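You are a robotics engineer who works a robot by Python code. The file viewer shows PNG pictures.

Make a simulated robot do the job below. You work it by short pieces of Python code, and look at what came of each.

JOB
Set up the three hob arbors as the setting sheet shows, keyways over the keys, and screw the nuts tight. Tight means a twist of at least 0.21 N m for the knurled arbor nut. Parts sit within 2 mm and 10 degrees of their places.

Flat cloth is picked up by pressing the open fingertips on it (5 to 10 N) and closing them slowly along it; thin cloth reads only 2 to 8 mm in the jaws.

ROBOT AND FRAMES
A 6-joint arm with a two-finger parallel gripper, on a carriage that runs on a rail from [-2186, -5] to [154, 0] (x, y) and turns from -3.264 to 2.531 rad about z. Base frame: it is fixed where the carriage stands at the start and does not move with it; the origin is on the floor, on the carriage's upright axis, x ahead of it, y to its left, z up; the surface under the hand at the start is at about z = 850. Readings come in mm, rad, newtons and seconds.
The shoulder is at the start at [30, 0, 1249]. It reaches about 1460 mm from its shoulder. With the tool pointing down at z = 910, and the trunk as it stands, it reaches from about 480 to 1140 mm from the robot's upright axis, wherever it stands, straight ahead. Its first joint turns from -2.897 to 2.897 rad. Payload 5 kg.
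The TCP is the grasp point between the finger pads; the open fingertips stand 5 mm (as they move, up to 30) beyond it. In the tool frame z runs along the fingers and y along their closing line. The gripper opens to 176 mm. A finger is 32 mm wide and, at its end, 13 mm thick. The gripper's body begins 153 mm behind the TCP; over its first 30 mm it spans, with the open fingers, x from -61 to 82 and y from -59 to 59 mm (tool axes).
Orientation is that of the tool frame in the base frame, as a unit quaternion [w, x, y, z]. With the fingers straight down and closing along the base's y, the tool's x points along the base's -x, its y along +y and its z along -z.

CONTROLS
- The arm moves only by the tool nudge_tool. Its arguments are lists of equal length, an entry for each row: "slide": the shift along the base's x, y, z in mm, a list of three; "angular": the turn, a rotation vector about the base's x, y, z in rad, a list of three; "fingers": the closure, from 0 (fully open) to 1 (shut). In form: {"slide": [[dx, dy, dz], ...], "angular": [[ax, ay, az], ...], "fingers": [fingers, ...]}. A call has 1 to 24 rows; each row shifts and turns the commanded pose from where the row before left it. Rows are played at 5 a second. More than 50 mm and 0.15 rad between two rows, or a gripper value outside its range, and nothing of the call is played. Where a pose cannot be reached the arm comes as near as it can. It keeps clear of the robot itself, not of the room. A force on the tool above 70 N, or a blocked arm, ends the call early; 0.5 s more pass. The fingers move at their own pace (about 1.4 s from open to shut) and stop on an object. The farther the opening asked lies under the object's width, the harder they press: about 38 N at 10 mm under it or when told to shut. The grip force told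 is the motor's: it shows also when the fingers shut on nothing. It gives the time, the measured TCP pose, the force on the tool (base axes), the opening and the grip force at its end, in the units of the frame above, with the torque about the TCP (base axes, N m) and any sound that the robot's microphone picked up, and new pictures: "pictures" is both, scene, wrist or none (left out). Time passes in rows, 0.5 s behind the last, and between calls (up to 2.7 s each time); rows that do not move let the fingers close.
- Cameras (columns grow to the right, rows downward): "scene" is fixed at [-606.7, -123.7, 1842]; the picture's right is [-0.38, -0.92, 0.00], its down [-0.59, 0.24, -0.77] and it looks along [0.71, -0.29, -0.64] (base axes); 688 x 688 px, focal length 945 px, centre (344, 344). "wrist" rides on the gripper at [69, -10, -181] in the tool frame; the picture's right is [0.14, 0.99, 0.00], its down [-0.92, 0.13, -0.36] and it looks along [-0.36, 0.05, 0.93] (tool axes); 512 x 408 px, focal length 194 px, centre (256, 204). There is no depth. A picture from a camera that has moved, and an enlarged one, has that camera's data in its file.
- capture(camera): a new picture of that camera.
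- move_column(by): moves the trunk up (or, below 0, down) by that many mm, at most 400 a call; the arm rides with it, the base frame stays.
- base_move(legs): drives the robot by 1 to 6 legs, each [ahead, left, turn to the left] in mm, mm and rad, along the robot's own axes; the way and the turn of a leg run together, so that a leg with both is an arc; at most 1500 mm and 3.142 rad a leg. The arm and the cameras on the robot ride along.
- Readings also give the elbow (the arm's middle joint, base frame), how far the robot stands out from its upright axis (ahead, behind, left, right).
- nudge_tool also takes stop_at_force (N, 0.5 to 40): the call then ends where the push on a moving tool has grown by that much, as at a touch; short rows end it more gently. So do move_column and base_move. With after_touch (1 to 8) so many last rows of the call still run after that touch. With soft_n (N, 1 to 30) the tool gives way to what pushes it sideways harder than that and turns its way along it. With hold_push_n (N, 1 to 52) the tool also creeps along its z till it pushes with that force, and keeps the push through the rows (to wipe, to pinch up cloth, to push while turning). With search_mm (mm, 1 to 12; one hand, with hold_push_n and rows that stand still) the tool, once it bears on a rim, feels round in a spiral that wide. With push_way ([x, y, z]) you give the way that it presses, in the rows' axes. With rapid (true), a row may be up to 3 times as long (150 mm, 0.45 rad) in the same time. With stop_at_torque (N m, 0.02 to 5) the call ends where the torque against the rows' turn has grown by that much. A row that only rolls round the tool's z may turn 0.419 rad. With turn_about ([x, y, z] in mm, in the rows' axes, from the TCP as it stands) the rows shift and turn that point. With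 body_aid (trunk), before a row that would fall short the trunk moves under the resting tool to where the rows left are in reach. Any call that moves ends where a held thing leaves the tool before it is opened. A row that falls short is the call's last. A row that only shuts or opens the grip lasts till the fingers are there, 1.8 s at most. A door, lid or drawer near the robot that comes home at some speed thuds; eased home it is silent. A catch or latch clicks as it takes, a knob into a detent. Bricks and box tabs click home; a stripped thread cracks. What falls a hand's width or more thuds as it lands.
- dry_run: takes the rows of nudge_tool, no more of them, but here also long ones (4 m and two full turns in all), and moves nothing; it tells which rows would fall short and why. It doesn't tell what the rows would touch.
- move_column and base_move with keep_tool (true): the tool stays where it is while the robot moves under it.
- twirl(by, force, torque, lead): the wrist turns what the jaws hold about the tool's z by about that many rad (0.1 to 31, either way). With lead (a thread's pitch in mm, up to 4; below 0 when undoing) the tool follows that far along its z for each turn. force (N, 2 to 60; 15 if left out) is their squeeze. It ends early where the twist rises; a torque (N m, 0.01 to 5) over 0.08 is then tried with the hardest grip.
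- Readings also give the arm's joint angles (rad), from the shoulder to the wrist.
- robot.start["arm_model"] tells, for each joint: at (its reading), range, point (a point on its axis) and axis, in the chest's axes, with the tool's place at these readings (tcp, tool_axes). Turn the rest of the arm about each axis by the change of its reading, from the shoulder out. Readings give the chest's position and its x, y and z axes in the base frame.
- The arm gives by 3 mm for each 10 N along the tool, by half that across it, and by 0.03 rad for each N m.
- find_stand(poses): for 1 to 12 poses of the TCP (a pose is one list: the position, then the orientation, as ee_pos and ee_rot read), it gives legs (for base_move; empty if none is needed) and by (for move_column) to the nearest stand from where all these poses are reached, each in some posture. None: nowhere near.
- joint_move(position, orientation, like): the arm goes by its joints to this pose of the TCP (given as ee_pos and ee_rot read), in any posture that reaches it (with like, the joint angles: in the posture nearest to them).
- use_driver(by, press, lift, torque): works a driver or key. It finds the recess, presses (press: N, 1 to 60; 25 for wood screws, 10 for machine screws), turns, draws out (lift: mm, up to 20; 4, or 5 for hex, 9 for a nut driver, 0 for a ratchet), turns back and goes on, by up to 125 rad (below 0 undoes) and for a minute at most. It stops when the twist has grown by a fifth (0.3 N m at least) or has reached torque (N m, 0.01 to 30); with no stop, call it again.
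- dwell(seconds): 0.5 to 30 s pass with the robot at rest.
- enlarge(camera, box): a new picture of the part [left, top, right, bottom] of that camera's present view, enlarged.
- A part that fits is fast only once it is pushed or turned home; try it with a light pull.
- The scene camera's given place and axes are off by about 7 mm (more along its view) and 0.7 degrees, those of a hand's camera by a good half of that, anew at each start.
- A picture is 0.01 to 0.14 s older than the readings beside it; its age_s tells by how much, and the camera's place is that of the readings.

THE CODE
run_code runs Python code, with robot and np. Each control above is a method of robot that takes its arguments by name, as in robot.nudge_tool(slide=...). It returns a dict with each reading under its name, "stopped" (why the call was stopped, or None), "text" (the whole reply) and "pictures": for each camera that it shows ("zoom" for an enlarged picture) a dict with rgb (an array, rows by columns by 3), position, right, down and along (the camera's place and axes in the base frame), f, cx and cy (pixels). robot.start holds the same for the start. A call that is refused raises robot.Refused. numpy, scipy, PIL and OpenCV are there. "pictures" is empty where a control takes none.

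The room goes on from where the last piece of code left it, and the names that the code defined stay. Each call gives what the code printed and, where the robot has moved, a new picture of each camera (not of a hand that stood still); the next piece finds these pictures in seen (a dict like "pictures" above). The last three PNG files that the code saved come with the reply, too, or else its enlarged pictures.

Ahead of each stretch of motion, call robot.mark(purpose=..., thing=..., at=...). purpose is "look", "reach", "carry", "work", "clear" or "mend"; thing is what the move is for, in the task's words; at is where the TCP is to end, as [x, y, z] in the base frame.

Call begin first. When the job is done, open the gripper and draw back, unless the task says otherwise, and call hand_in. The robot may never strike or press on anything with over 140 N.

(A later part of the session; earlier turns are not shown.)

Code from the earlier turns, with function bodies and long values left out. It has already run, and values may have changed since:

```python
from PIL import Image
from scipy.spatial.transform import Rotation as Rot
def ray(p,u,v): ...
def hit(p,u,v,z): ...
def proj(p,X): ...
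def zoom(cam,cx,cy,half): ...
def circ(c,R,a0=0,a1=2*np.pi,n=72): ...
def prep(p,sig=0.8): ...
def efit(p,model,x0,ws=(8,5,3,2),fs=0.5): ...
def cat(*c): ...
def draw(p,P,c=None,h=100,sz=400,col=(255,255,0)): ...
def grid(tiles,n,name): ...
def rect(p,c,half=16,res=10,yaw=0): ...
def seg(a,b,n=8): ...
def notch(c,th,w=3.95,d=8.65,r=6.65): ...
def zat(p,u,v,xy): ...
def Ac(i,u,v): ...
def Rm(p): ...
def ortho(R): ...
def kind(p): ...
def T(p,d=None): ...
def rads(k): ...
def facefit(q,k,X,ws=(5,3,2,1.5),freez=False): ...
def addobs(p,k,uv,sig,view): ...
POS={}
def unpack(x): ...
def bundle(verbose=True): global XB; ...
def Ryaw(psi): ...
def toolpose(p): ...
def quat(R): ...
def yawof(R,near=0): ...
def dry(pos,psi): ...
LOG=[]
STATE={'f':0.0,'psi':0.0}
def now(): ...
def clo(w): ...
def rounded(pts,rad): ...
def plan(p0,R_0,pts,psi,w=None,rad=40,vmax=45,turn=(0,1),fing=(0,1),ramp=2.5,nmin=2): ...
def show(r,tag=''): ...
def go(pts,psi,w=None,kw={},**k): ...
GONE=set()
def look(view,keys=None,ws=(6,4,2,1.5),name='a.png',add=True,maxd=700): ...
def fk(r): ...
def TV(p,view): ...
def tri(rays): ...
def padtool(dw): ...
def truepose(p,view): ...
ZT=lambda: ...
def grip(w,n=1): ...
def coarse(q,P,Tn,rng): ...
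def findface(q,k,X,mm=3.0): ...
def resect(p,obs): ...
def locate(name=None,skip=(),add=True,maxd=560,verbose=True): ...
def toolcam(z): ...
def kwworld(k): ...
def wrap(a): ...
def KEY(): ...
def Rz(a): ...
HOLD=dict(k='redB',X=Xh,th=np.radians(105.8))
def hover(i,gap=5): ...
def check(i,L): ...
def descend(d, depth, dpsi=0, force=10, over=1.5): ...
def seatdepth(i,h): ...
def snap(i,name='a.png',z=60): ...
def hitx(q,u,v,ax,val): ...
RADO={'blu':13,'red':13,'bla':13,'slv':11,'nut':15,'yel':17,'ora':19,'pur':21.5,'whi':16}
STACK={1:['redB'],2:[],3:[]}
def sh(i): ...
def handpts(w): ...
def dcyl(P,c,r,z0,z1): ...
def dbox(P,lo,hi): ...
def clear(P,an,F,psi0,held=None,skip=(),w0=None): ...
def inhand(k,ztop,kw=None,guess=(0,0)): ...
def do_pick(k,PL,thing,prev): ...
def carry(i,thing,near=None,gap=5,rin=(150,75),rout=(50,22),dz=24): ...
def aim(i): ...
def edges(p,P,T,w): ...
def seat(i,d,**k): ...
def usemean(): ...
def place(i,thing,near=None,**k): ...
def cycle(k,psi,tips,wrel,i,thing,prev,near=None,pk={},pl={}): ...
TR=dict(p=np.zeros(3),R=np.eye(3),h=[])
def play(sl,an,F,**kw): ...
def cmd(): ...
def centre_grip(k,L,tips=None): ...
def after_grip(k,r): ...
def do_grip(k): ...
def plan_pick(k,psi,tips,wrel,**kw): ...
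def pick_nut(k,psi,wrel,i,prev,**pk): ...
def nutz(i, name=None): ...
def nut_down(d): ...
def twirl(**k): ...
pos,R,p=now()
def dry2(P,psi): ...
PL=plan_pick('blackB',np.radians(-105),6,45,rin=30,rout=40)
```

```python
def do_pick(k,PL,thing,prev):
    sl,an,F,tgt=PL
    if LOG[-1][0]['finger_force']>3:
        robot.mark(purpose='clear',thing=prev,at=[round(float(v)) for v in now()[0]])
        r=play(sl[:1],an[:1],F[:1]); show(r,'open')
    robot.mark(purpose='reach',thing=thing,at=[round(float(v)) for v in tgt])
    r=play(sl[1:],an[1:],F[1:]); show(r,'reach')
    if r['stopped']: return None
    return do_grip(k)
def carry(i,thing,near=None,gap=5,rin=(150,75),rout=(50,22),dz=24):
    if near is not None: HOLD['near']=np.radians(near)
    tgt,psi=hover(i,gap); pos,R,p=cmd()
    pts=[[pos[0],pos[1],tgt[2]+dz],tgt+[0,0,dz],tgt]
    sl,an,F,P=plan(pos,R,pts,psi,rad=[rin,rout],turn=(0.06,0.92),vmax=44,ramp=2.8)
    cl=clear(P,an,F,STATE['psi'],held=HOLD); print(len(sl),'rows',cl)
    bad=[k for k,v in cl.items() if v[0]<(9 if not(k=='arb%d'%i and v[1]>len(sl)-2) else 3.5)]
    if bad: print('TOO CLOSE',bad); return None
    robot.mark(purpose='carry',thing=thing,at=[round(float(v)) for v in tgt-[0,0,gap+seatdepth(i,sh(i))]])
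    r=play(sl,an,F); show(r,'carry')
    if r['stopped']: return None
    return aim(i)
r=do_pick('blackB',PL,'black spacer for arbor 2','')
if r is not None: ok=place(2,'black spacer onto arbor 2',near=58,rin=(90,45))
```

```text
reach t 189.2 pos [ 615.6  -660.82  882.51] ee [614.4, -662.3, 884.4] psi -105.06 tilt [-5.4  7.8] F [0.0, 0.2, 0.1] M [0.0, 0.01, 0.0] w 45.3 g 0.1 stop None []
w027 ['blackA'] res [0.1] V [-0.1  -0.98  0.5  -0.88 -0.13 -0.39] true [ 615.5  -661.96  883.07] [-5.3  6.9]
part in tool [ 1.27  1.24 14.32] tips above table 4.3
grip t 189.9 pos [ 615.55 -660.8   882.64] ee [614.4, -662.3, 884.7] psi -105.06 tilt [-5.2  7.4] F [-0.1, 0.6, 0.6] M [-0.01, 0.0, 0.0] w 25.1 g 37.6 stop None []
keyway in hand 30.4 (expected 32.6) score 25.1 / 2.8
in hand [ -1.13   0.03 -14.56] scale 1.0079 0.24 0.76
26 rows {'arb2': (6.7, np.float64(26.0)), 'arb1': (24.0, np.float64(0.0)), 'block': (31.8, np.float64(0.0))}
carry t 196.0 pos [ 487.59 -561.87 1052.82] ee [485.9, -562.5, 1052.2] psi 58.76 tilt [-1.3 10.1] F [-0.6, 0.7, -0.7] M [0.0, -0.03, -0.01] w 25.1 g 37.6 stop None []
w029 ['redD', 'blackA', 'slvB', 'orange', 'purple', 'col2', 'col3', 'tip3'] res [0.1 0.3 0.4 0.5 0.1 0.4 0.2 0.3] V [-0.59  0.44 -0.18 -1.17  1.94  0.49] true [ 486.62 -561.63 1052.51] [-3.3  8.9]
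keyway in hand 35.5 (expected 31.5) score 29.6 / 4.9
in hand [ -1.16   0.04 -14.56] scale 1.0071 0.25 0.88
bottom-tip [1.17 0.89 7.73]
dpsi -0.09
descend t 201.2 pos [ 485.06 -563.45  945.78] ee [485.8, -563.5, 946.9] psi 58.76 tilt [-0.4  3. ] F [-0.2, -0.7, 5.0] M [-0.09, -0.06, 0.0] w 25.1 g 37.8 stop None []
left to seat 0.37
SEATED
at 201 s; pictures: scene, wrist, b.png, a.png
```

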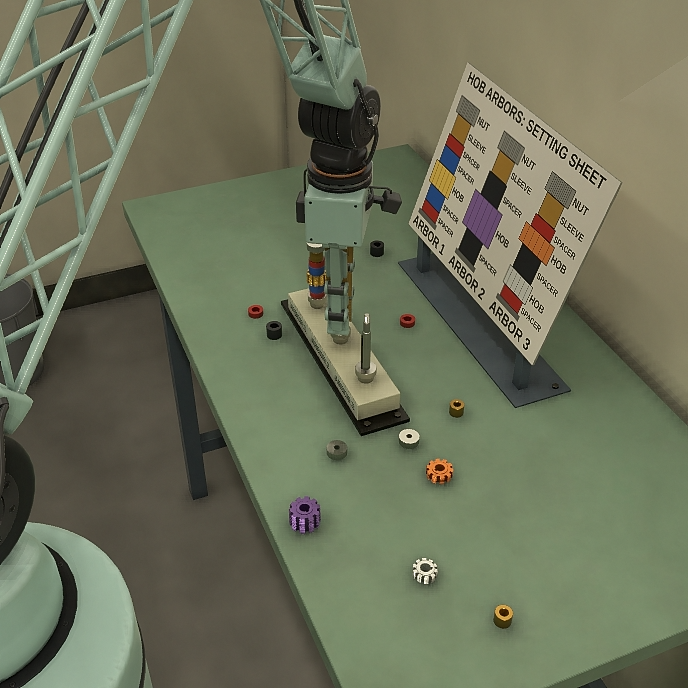

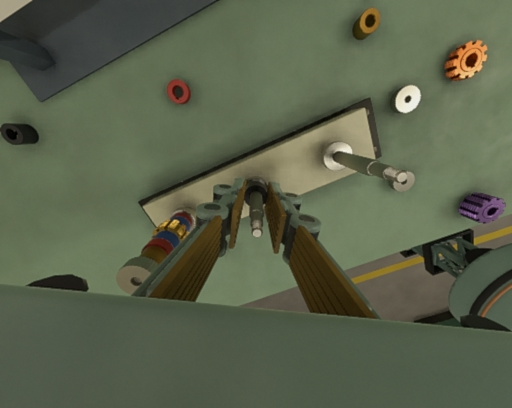

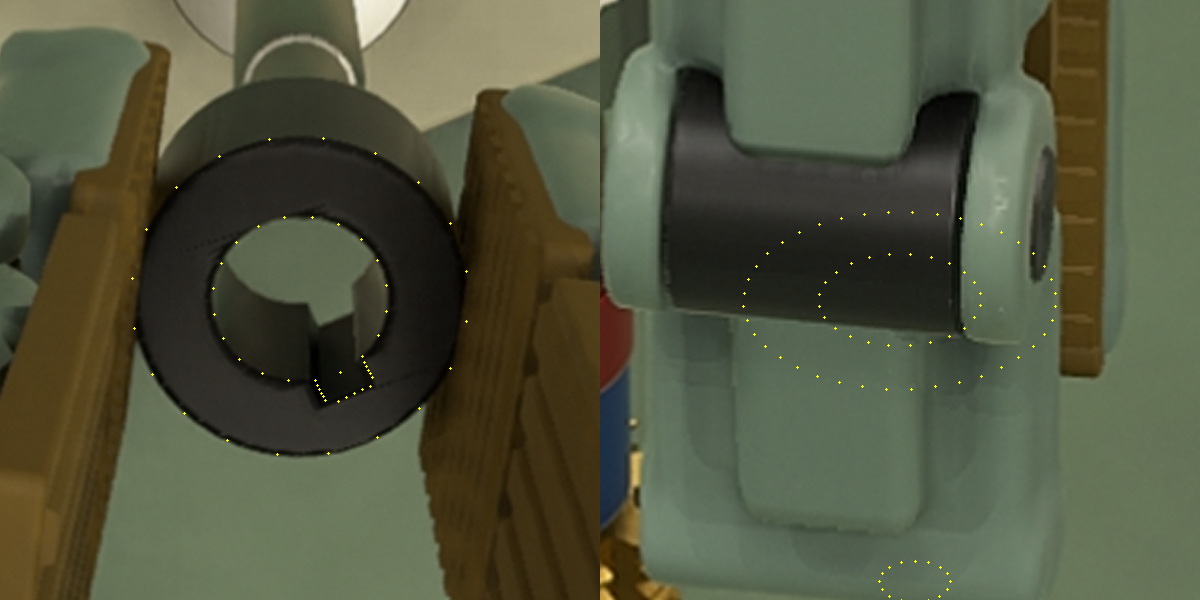

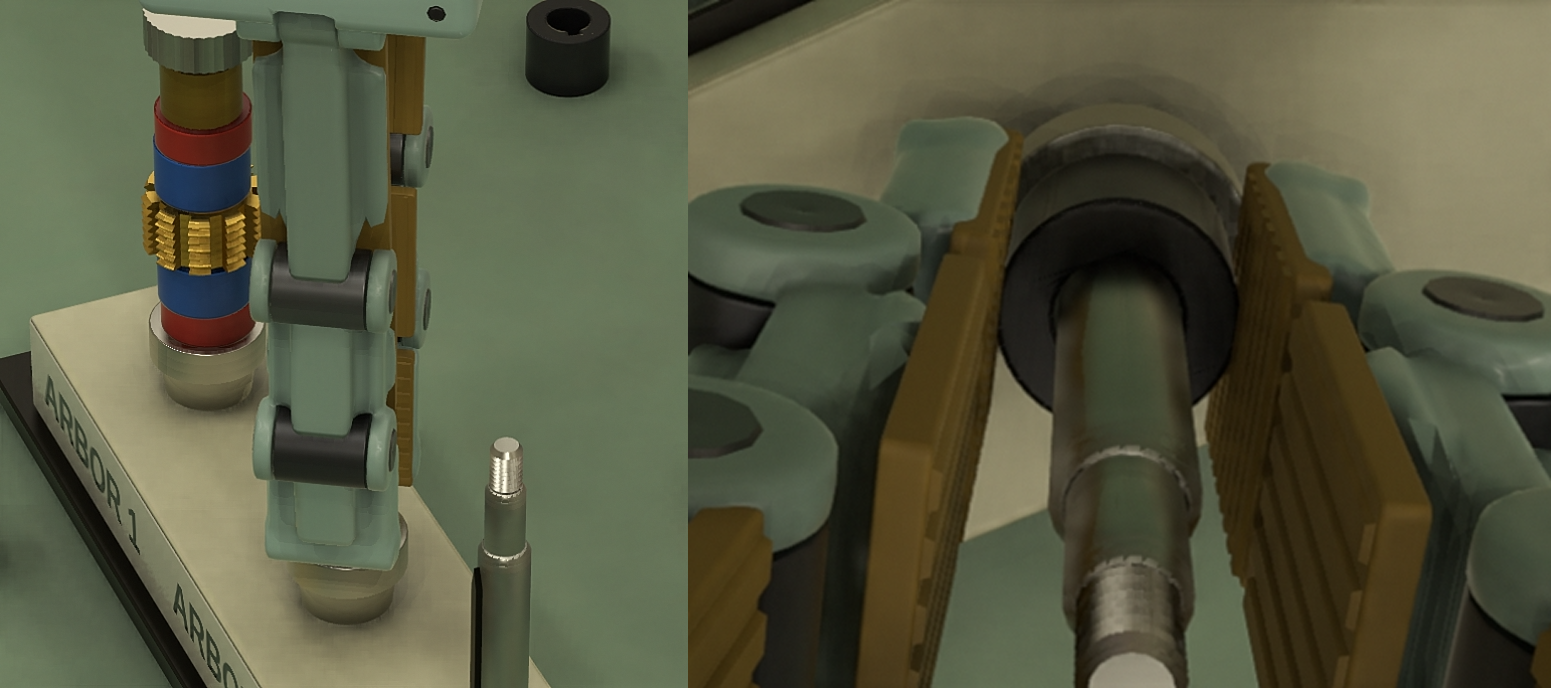

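```python
def plan(p0,R_0,pts,psi,w=None,rad=40,vmax=45,turn=(0,1),fing=(0,1),ramp=2.5,nmin=2):
    C=rounded([p0]+list(pts),rad); s=np.concatenate([[0],np.cumsum(np.linalg.norm(np.diff(C,axis=0),axis=1))]); L=s[-1]
    psi0=yawof(R_0,STATE['psi']); tilt=Rot.from_matrix(Ryaw(psi0)@R_0.T).as_rotvec()
    f0=STATE['f']; f1=f0 if w is None else clo(w)
    for n in range(nmin,80):
        t=(np.arange(n)+0.5); v=np.minimum(1,np.minimum(t,n-t)/ramp); u=np.concatenate([[0],np.cumsum(v)])/v.sum()
        P=np.stack([np.interp(u*L,s,C[:,i]) for i in range(3)],1)
        t0,t1=np.interp(turn,u,np.arange(n+1))
        va=np.clip(np.minimum(t-t0+0.5,t1-t+0.5)/1.5,0,1); 
        if va.sum()<1e-6: continue
        a=np.concatenate([[0],np.cumsum(va)])/va.sum()
        if np.linalg.norm(np.diff(P,axis=0),axis=1).max()<=vmax and np.abs(np.diff(a)).max()*abs(psi-psi0)<=0.147: break
    Rs=[Rot.from_rotvec([0,0,aa*(psi-psi0)])*Rot.from_rotvec(tilt*uu) for aa,uu in zip(a,u)]
    ang=[(Rs[i+1]*Rs[i].inv()).as_rotvec() for i in range(n)]
    F=f0+(f1-f0)*np.clip((u[1:]-fing[0])/(fing[1]-fing[0]),0,1)
    return np.diff(P,axis=0),np.array(ang),F,P
pos,R,p=cmd(); X=POS['purple']; f0=STATE['f']; STATE['f']=clo(42)
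sl,an,F,P=plan(pos,R,[[pos[0],pos[1],1090],[X[0],X[1],1090]],np.radians(73.6),62,rad=[(36,80)],turn=(0.2,1),fing=(0.3,0.9),vmax=46,ramp=2.8); STATE['f']=f0
print(len(sl),clear(P,an,F,STATE['psi']))
dr=robot.dry_run(slide=sl.tolist(),angular=an.tolist(),fingers=F.tolist())['text']; print(dr)
if dr.startswith('every'):
    robot.mark(purpose='clear',thing='black spacer on arbor 2',at=[round(float(v)) for v in pos])
    r=play([[0,0,0]],[[0,0,0]],[clo(42)])
    robot.mark(purpose='reach',thing='purple hob for arbor 2',at=[round(X[0]),round(X[1]),889])
    r=play(sl,an,F); show(r); L=locate('a.png'); print(X-L['pt']); print(r['text'])
Image.fromarray(zoom('scene',340,310,75)['rgb']).save('c.png')
```

```text
13 {'arb2': (5.3, np.float64(0.0)), 'block': (25.8, np.float64(0.0)), 'arb1': (28.3, np.float64(1.0))}
every row is in reach
 t 205.9 pos [ 191.21 -390.71 1090.35] ee [189.6, -391.6, 1090.6] psi 73.64 tilt [ 0.2 -0.8] F [-0.5, 0.3, 0.1] M [-0.05, 0.0, -0.01] w 64.5 g 0.0 stop None []
w030 ['slvC', 'nutB', 'orange', 'purple', 'white', 'col3', 'tip3'] res [0.3 0.4 1.  2.4 1.4 0.4 0.2] V [-0.95  0.61 -0.16 -1.27  0.43  1.17] true [ 190.1  -390.32 1090.1 ] [-0.2 -2.1]
[   0.37141646   -0.94910041 -211.34689617]
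clock: 205.9
ee_pos: [189.6, -391.6, 1090.6]
ee_rot: [0.0, -0.6, 0.8, 0.0]
ft_force: [-0.5, 0.3, 0.1]
moment: [-0.05, 0.0, -0.01]
gripper_width: 64.5
finger_force: 0.0
joint angles: [1.182, 0.298, 0.0, 2.527, 0.0, 0.316, -2.471]
elbow: [118.1, -218.5, 1854.5]
joints allow a turn about the tool's z of: [5.411, -0.524]
trunk travel left (down, up): [-216.0, 134.0]
robot x, y, heading: [0.2, -1.3, -0.002]
stands out: [384.0, 2416.0, 324.0, 478.0]
chest position: [-0.2, 0.9, 1249.3]
chest axes: [[1.0, 0.0, 0.0001], [0.0, 1.0, -0.0001], [-0.0001, 0.0001, 1.0]]
at 206 s; pictures: scene, wrist, a.png, c.png
```

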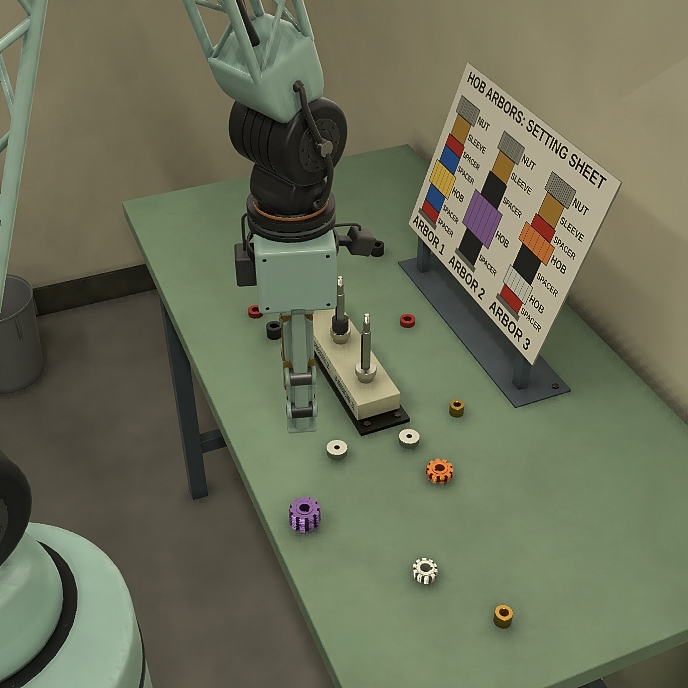

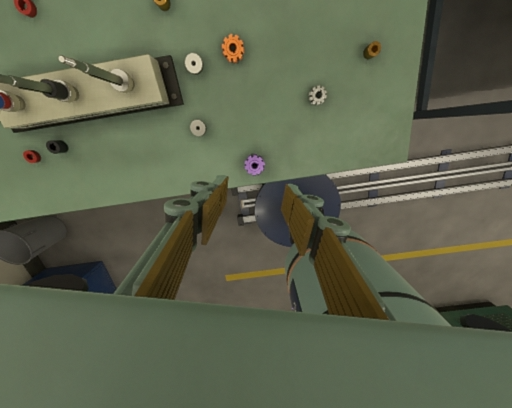

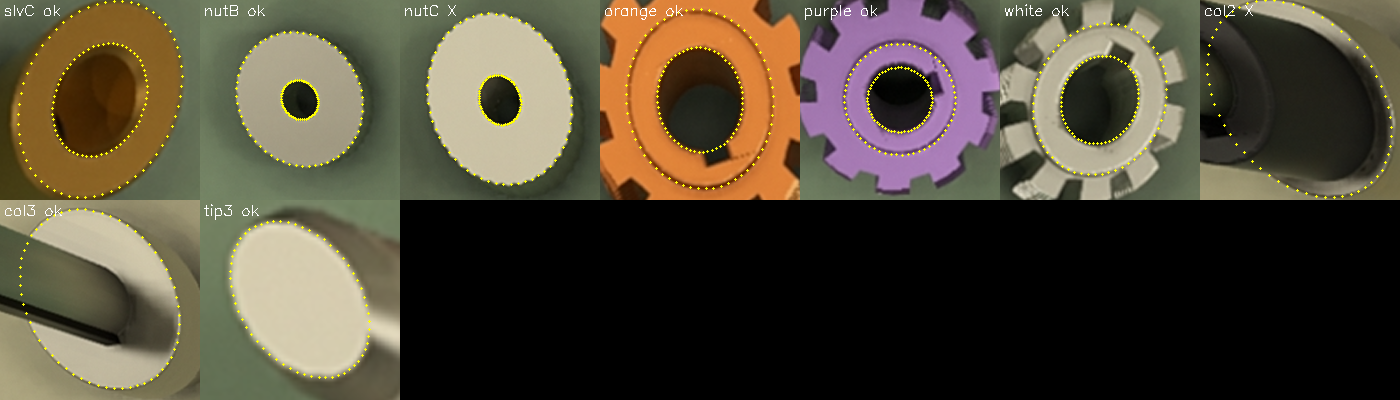

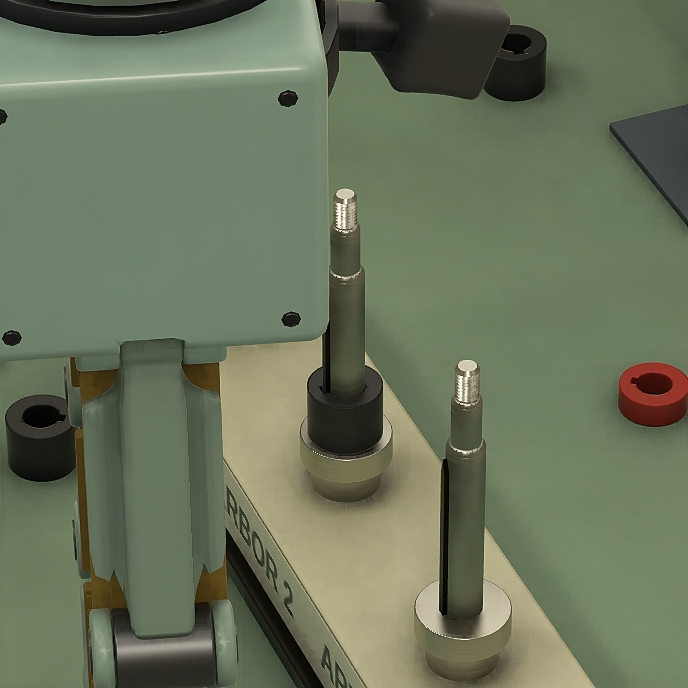

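```python
GONE.add('col2')
r=robot.move_column(by=-200); pos,R,p=now(); LOG.append((r,pos,R)); TR['h']=[]; show(r,'column'); print(r['text'])
if not r['stopped']: r=do_grip('purple')
```

```text
column t 208.9 pos [ 190.72 -391.17  890.98] ee [190.4, -391.4, 889.1] psi 73.64 tilt [ 1.3 -3.3] F [0.5, 0.5, -0.4] M [0.01, 0.04, -0.02] w 62.2 g 0.1 stop None []
clock: 208.9
ee_pos: [190.4, -391.4, 889.1]
ee_rot: [0.0, -0.6, 0.8, 0.0]
ft_force: [0.5, 0.5, -0.4]
moment: [0.01, 0.04, -0.02]
gripper_width: 62.2
finger_force: 0.1
joint angles: [1.183, 0.297, 0.0, 2.527, 0.0, 0.316, -2.471]
elbow: [118.7, -216.8, 1656.8]
trunk travel left (down, up): [-16.0, 334.0]
robot x, y, heading: [0.2, -1.3, -0.002]
stands out: [384.0, 2416.0, 324.0, 478.0]
chest position: [-0.4, -0.5, 1050.0]
chest axes: [[1.0, 0.0, 0.0], [0.0, 1.0, 0.0001], [0.0, -0.0001, 1.0]]
w031 ['nutB', 'white'] res [0.1 0.1] V [-0.61  0.24 -0.37  0.22  0.75  1.22] true [ 189.89 -390.88  890.62] [ 0.6 -3.1]
part in tool [ 0.17 -0.65 11.87] tips above table 11.9
grip t 209.7 pos [ 190.66 -391.11  890.68] ee [190.3, -391.3, 888.8] psi 73.65 tilt [ 2.1 -3.6] F [1.4, 0.4, 0.2] M [-0.03, -0.07, 0.01] w 39.7 g 30.1 stop None []
keyway in hand 120.9 (expected 119.9) score 38.9 / 5.3
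in hand [ -0.25   0.26 -11.41] scale 0.9964 0.23 0.78
at 210 s; pictures: scene, wrist, b.png
```

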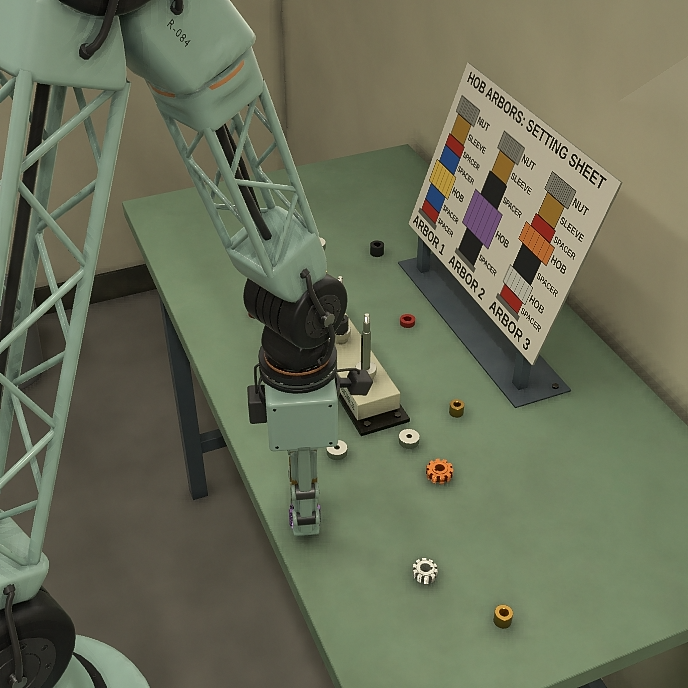

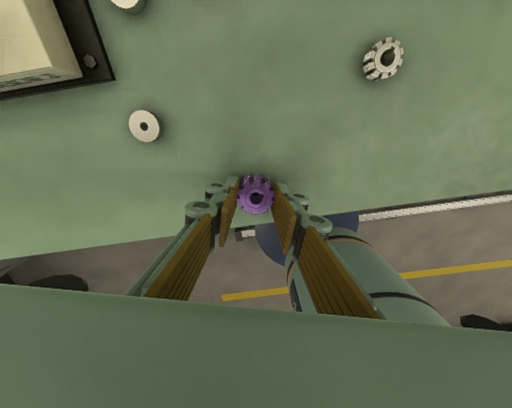

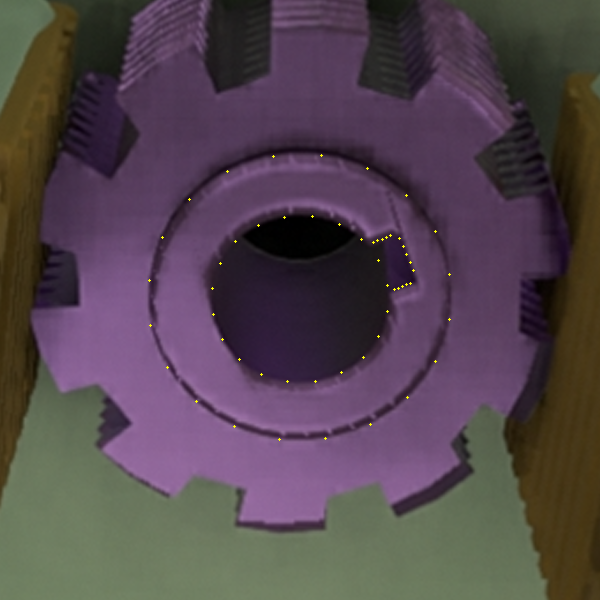

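```python
STATE['f']=clo(28)
ok=place(2,'purple hob onto arbor 2',near=-30,rin=(140,70))
```

```text
18 rows {'arb2': (6.7, np.float64(18.0))}
carry t 213.7 pos [ 484.85 -560.57 1060.02] ee [484.8, -563.2, 1059.4] psi -30.15 tilt [8.5 1.3] F [0.4, -1.1, -1.6] M [-0.02, -0.04, -0.01] w 39.7 g 37.5 stop None []
w033 ['blackA', 'slvB', 'nutB', 'nutC', 'col3', 'tip3'] res [0.3 0.3 0.4 0.2 0.1 0.2] V [ 0.17 -1.22 -0.49  0.41  1.4  -1.8 ] true [ 484.73 -561.84 1059.43] [7.1 1.7]
keyway in hand 120.9 (expected 120.4) score 54.0 / 4.6
in hand [ -0.25   0.22 -11.41] scale 1.0 0.23 0.72
bottom-tip [0.21 1.73 7.81]
dpsi 0.02
descend t 218.4 pos [ 484.92 -563.27  971.24] ee [486.0, -564.5, 971.5] psi -30.29 tilt [6.5 3.3] F [0.2, 1.9, -2.6] M [0.01, -0.01, 0.01] w 39.7 g 37.5 stop stopped in row 13: the force on the tool changed by as much as was asked; the commanded pose now lies on the row's line, as far along as the tool got []
left to seat -1.30
SEATED
at 218 s; pictures: scene, wrist, b.png, a.png
```

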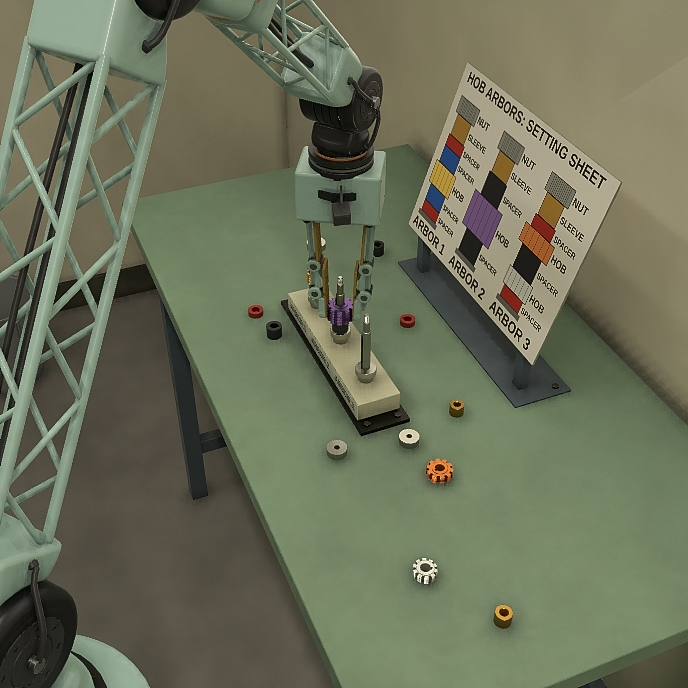

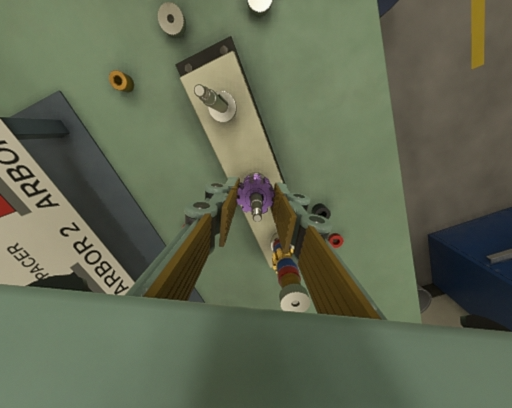

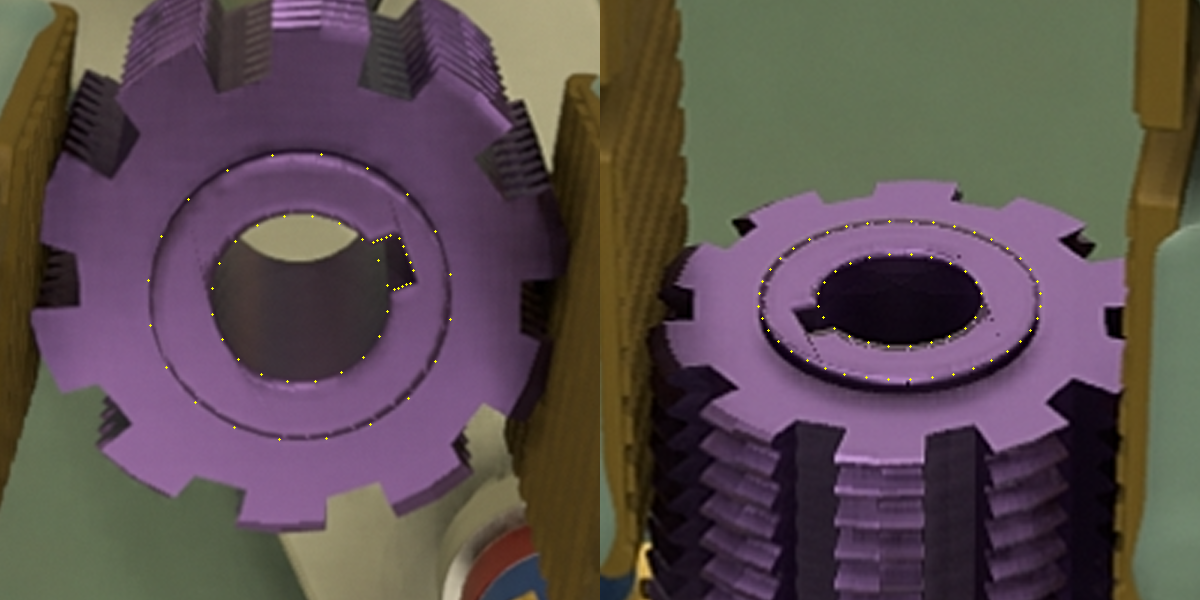

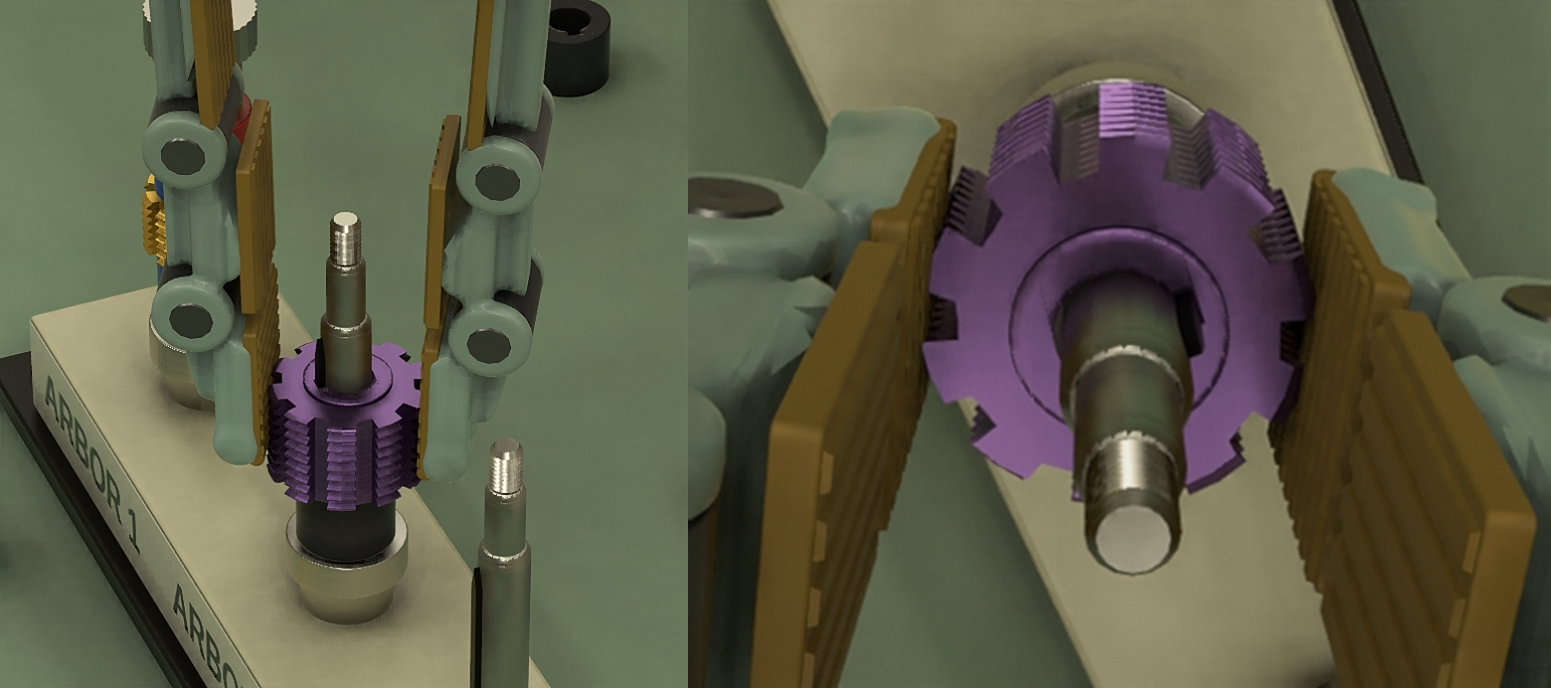

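```python
for psi in (-10,-30,-50):
    PL=plan_pick('blackA',np.radians(psi),6,56,rin=60,rout=70)
    print(robot.dry_run(slide=PL[0].tolist(),angular=PL[1].tolist(),fingers=PL[2].tolist())['text'])
```

```text
16 rows {'arb2': (6.1, np.float64(1.4)), 'blackA': (9.0, np.float64(15.8)), 'sheet': (17.6, np.float64(12.8))}
every row is in reach
16 rows {'sheet': (3.2, np.float64(16.0)), 'arb2': (6.1, np.float64(1.4)), 'blackA': (9.0, np.float64(16.0))}
every row is in reach
16 rows {'arb2': (6.1, np.float64(1.4)), 'sheet': (6.9, np.float64(16.0)), 'blackA': (9.0, np.float64(15.8))}
every row is in reach
at 218 s; pictures: scene, wrist
```

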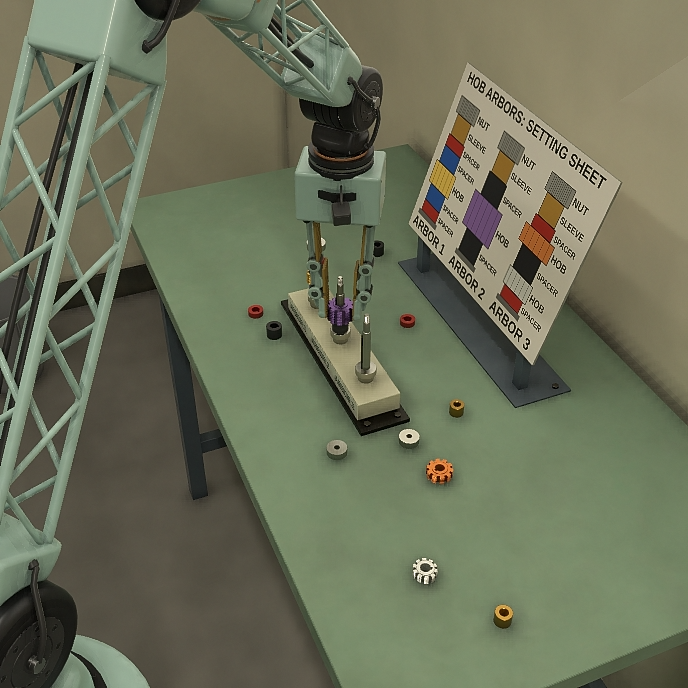

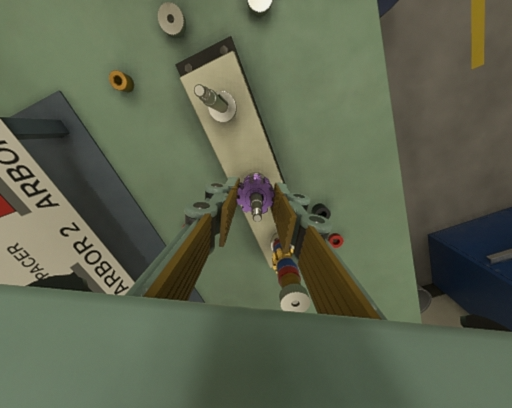

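```python
def plan_pick(k,psi,tips,wrel,wopen=None,rin=90,rout=70,ztop=1085,u1=None,rdown=150):
    pos,R,p=cmd(); X=POS[k]; tgt=np.array([X[0],X[1],ZT()+30+tips]); wopen=wopen or 2*RADO[k[:3]]+18
    f0=STATE['f']; STATE['f']=clo(wrel)
    pts=[[pos[0],pos[1],ztop],[X[0],X[1],ztop],tgt]; rad=[(32,rout),(rin,rdown)]
    C=rounded([pos]+pts,rad); Ltot=np.linalg.norm(np.diff(C,axis=0),axis=1).sum(); u0=max(0,(1035-pos[2]))/Ltot; u1=u1 or 1-35/Ltot
    sl,an,F,P=plan(pos,R,pts,psi,wopen,rad=rad,turn=(u0,u1),fing=(u0,0.75),vmax=46,ramp=2.8)
    STATE['f']=f0; cl=clear(P,an,F,STATE['psi']); print(len(sl),'rows',cl); STATE['cl']=cl
    return np.vstack([[0,0,0],sl]),np.vstack([[0,0,0],an]),np.concatenate([[clo(wrel)],F]),tgt
PL=plan_pick('blackA',np.radians(-5),6,56,rin=60,rout=70,u1=0.6)
assert STATE['cl'].get('sheet',(99,))[0]>14
r=do_pick('blackA',PL,'black spacer for arbor 2','purple hob on arbor 2')
Image.fromarray(zoom('scene',380,230,110)['rgb']).save('c.png')
usemean(); HOLD['near']=np.radians(-85); tgt,psi=hover(2,7); pos,R,p=cmd()
for t0 in (0.06,0.3):
    sl,an,F,P=plan(pos,R,[[pos[0],pos[1],tgt[2]+24],tgt+[0,0,24],tgt],psi,rad=[(150,75),(50,22)],turn=(t0,0.92),vmax=44,ramp=2.8)
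    print(len(sl),clear(P,an,F,STATE['psi'],held=HOLD))
```

```text
16 rows {'arb2': (6.1, np.float64(1.4)), 'blackA': (9.0, np.float64(16.0)), 'sheet': (15.9, np.float64(16.0))}
open t 219.2 pos [ 485.3  -564.01  971.7 ] ee [485.6, -564.9, 972.4] psi -30.24 tilt [5.6 2.7] F [-0.1, 0.5, 0.1] M [0.01, 0.0, 0.0] w 56.0 g 0.0 stop None []
reach t 223.2 pos [ 738.53 -740.66  885.46] ee [738.9, -742.1, 884.6] psi -5.12 tilt [-0.5 -1.6] F [0.0, 0.2, 0.4] M [0.02, -0.04, -0.04] w 44.5 g 0.0 stop None []
w034 [] res  V [0. 0. 0. 0. 0. 0.] true [ 738.53 -740.66  885.46] [-0.5 -1.6]
part in tool [-1.83 -0.14 16.71] tips above table 6.7
grip t 223.7 pos [ 738.51 -740.73  885.35] ee [738.9, -742.1, 884.5] psi -5.12 tilt [-0.6 -1.4] F [-1.3, -0.1, -0.6] M [-0.01, 0.0, 0.01] w 25.6 g 37.1 stop None []
keyway in hand 172.8 (expected 174.8) score 20.9 / 3.9
in hand [  0.7    0.12 -16.6 ] scale 1.012 0.25 0.74
15 {'arb2': (6.7, np.float64(15.0)), 'sheet': (15.5, np.float64(0.0))}
19 {'arb2': (6.7, np.float64(19.0)), 'sheet': (15.5, np.float64(0.0))}
at 224 s; pictures: scene, wrist, b.png, c.png
```

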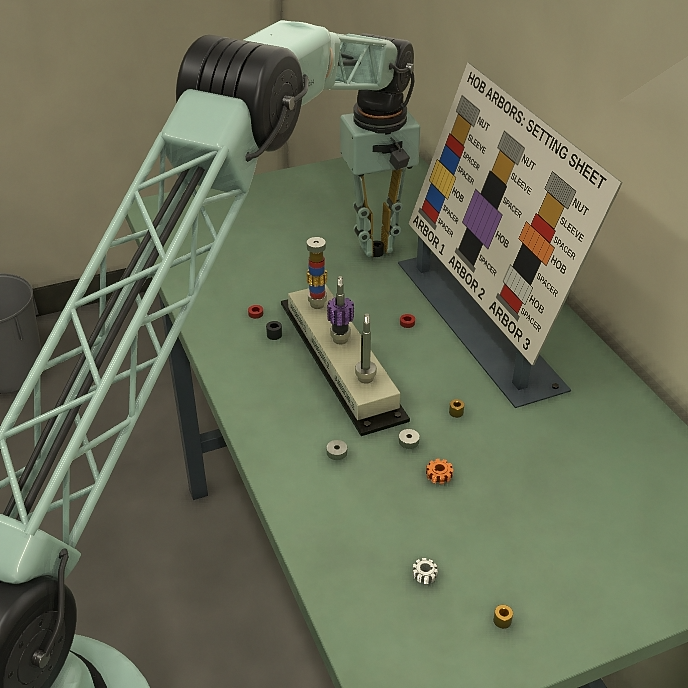

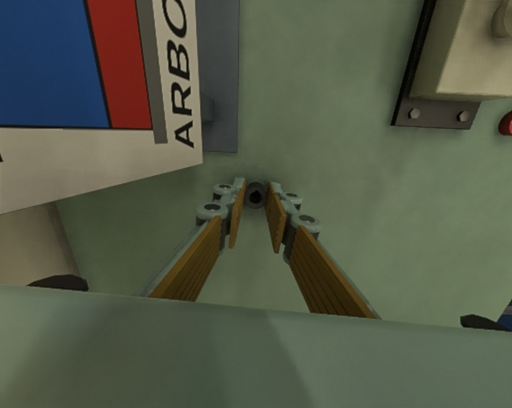

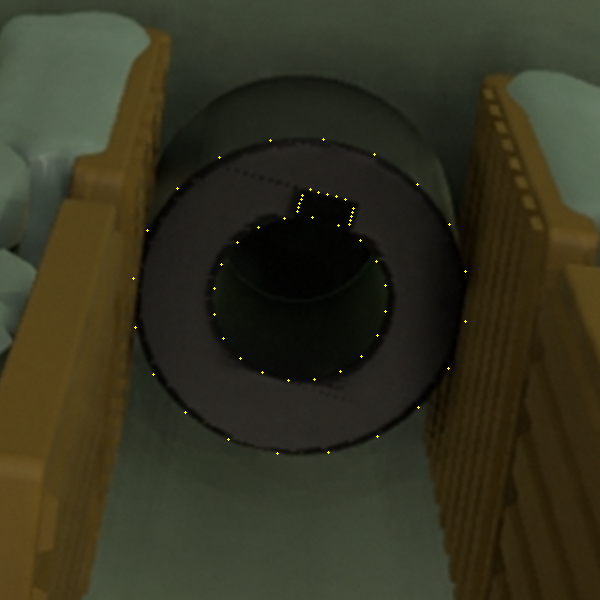

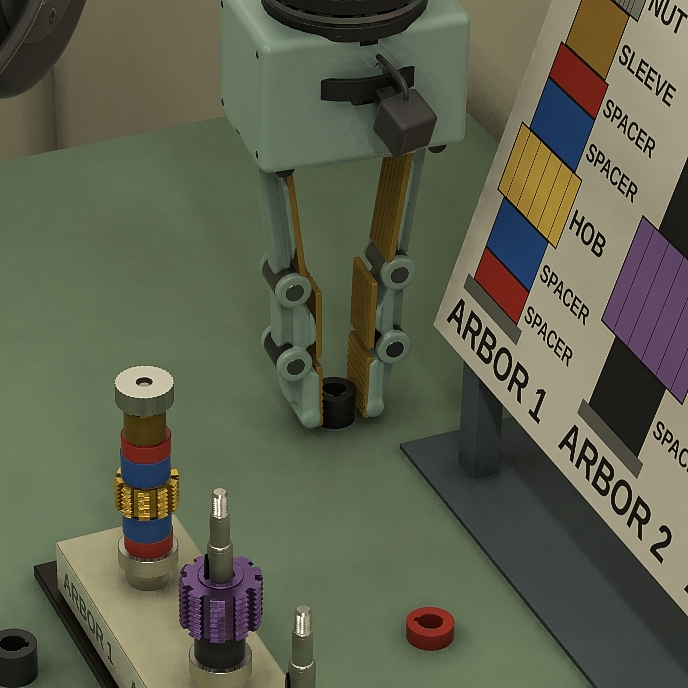

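```python
HOLD['thm']=HOLD['th']
ok=place(2,'black spacer onto arbor 2',near=-85)
```

```text
15 rows {'arb2': (6.7, np.float64(15.0)), 'sheet': (15.5, np.float64(0.0))}
carry t 227.2 pos [ 485.39 -563.73 1053.68] ee [484.6, -563.2, 1053.9] psi -83.66 tilt [-0.3  4.6] F [0.1, -0.6, -0.7] M [0.0, 0.02, -0.01] w 25.6 g 37.3 stop None []
w036 ['redC', 'redD', 'slvB', 'nutB', 'nutC', 'orange', 'col3', 'tip3'] res [0.2 0.  0.4 0.6 0.2 2.9 0.3 0.2] V [-0.37  0.57  0.53  1.75  0.38  0.47] true [ 484.97 -562.84 1054.09] [-0.7  6.4]
keyway in hand 177.6 (expected 173.8) score 56.0 / 12.7
in hand [  0.68   0.1  -16.6 ] scale 1.011 0.25 0.8
bottom-tip [ 0.42 -0.09  7.27]
dpsi -0.02
descend t 230.4 pos [ 485.38 -562.76  997.57] ee [485.6, -563.3, 997.8] psi -83.62 tilt [-0.6  3.3] F [0.6, -0.2, 7.5] M [0.01, 0.04, -0.02] w 25.6 g 37.9 stop None []
left to seat 0.83
SEATED
at 230 s; pictures: scene, wrist, b.png, a.png
```

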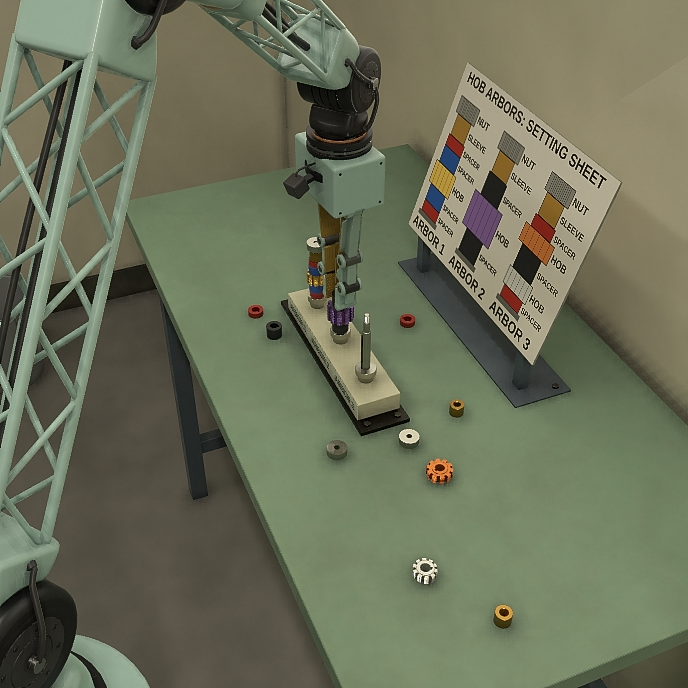

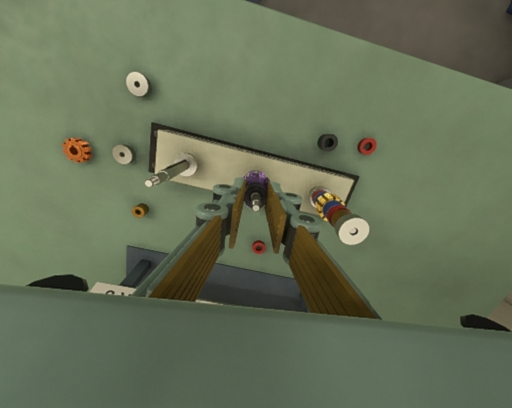

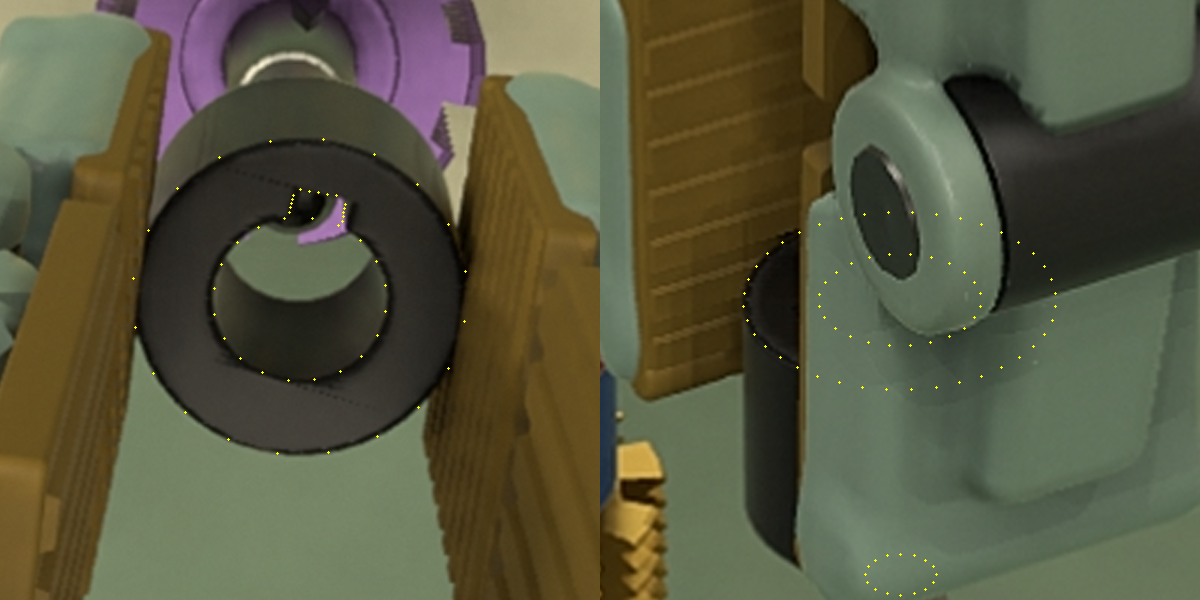

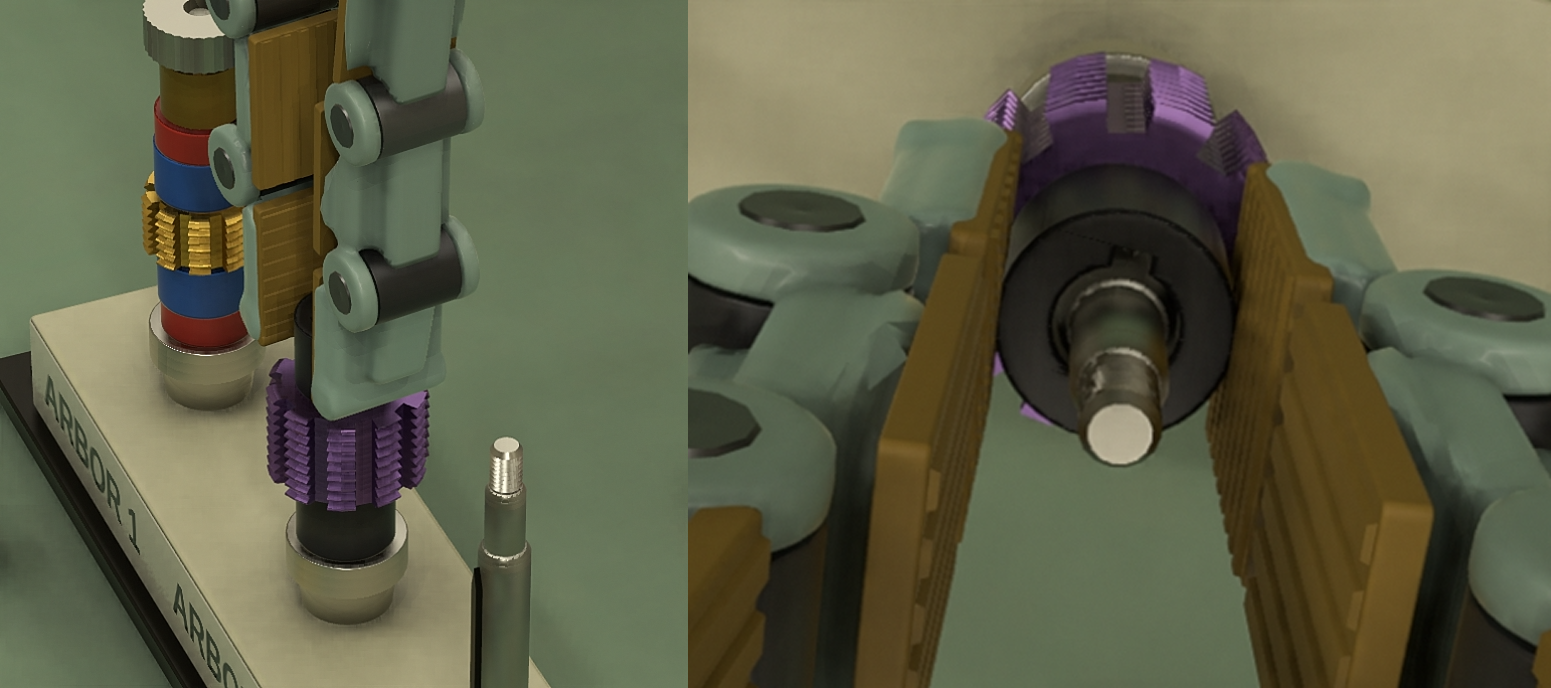

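```python
def cycle(k,psi,tips,wrel,i,thing,prev,near=None,pk={},pl={},psia=None):
    PL=plan_pick(k,np.radians(psi),tips,wrel,**pk)
    bad=[n for n,v in STATE['cl'].items() if v[0]<(10 if not(n==k or (n=='arb%d'%i and v[1]<3.5) or (n[:3]=='arb' and v[1]<2)) else 3)]
    if bad: print('TOO CLOSE',bad); return False
    r=do_pick(k,PL,thing+' for arbor %d'%i,prev)
    Image.fromarray(zoom('scene',340,310,75)['rgb']).save('c.png')
    if r is None: return False
    if psia is not None: HOLD['psi']=np.radians(psia)
    return place(i,thing+' onto arbor %d'%i,near,**pl)
ok=cycle('slvB',-60,5,42,2,'sleeve','black spacer on arbor 2',psia=-35)
```

```text
13 rows {'arb2': (4.1, np.float64(0.0)), 'slvB': (9.0, np.float64(12.8)), 'arb1': (32.9, np.float64(0.4))}
open t 231.6 pos [ 485.31 -562.65  997.54] ee [485.5, -563.3, 997.8] psi -83.60 tilt [0.  3.9] F [0.0, -0.1, 1.1] M [0.03, -0.01, -0.02] w 41.5 g 0.1 stop None []
reach t 234.7 pos [ 299.22 -675.71  883.83] ee [300.6, -675.8, 882.9] psi -59.70 tilt [-6.3  1.9] F [0.7, -0.2, -0.3] M [-0.01, -0.02, 0.01] w 39.9 g 0.1 stop None []
w037 ['nutC', 'orange'] res [0.2 0.2] V [ 1.01 -0.55 -0.55 -0.52 -0.46 -1.38] true [ 300.23 -676.41  883.33] [-5.8  1.4]
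part in tool [-1.25  0.91 16.57] tips above table 4.6
grip t 235.6 pos [ 301.44 -676.73  883.82] ee [300.8, -676.1, 882.8] psi -59.86 tilt [-1.4 -1.4] F [-0.5, 1.3, 0.0] M [-0.01, -0.01, 0.04] w 21.6 g 37.3 stop None []
in hand [  1.19   0.12 -16.73] scale 1.0014 0.21 0.98
12 rows {'arb2': (6.7, np.float64(12.0))}
carry t 238.4 pos [ 484.69 -563.04 1051.6 ] ee [484.5, -563.1, 1052.1] psi -34.91 tilt [2.  4.1] F [-0.9, 0.0, -0.7] M [0.0, -0.02, 0.01] w 21.6 g 37.1 stop None []
w039 ['redC', 'blackC', 'nutB', 'nutC', 'col3', 'tip3'] res [0.7 0.7 0.4 0.2 0.1 0.2] V [-0.36  0.21 -0.17  0.28 -0.19  1.17] true [ 484.41 -562.71 1051.43] [2.1 4.3]
in hand [  1.16   0.13 -16.73] scale 0.9997 0.22 0.89
bottom-tip [0.81 0.06 6.48]
dpsi 0.00
descend t 240.7 pos [ 484.13 -562.92 1014.9 ] ee [484.2, -563.0, 1015.3] psi -34.79 tilt [3.5 0.7] F [0.6, 0.8, 6.3] M [-0.05, 0.03, -0.01] w 21.6 g 37.7 stop None []
left to seat -0.54
SEATED
at 241 s; pictures: scene, wrist, c.png, b.png, a.png
```

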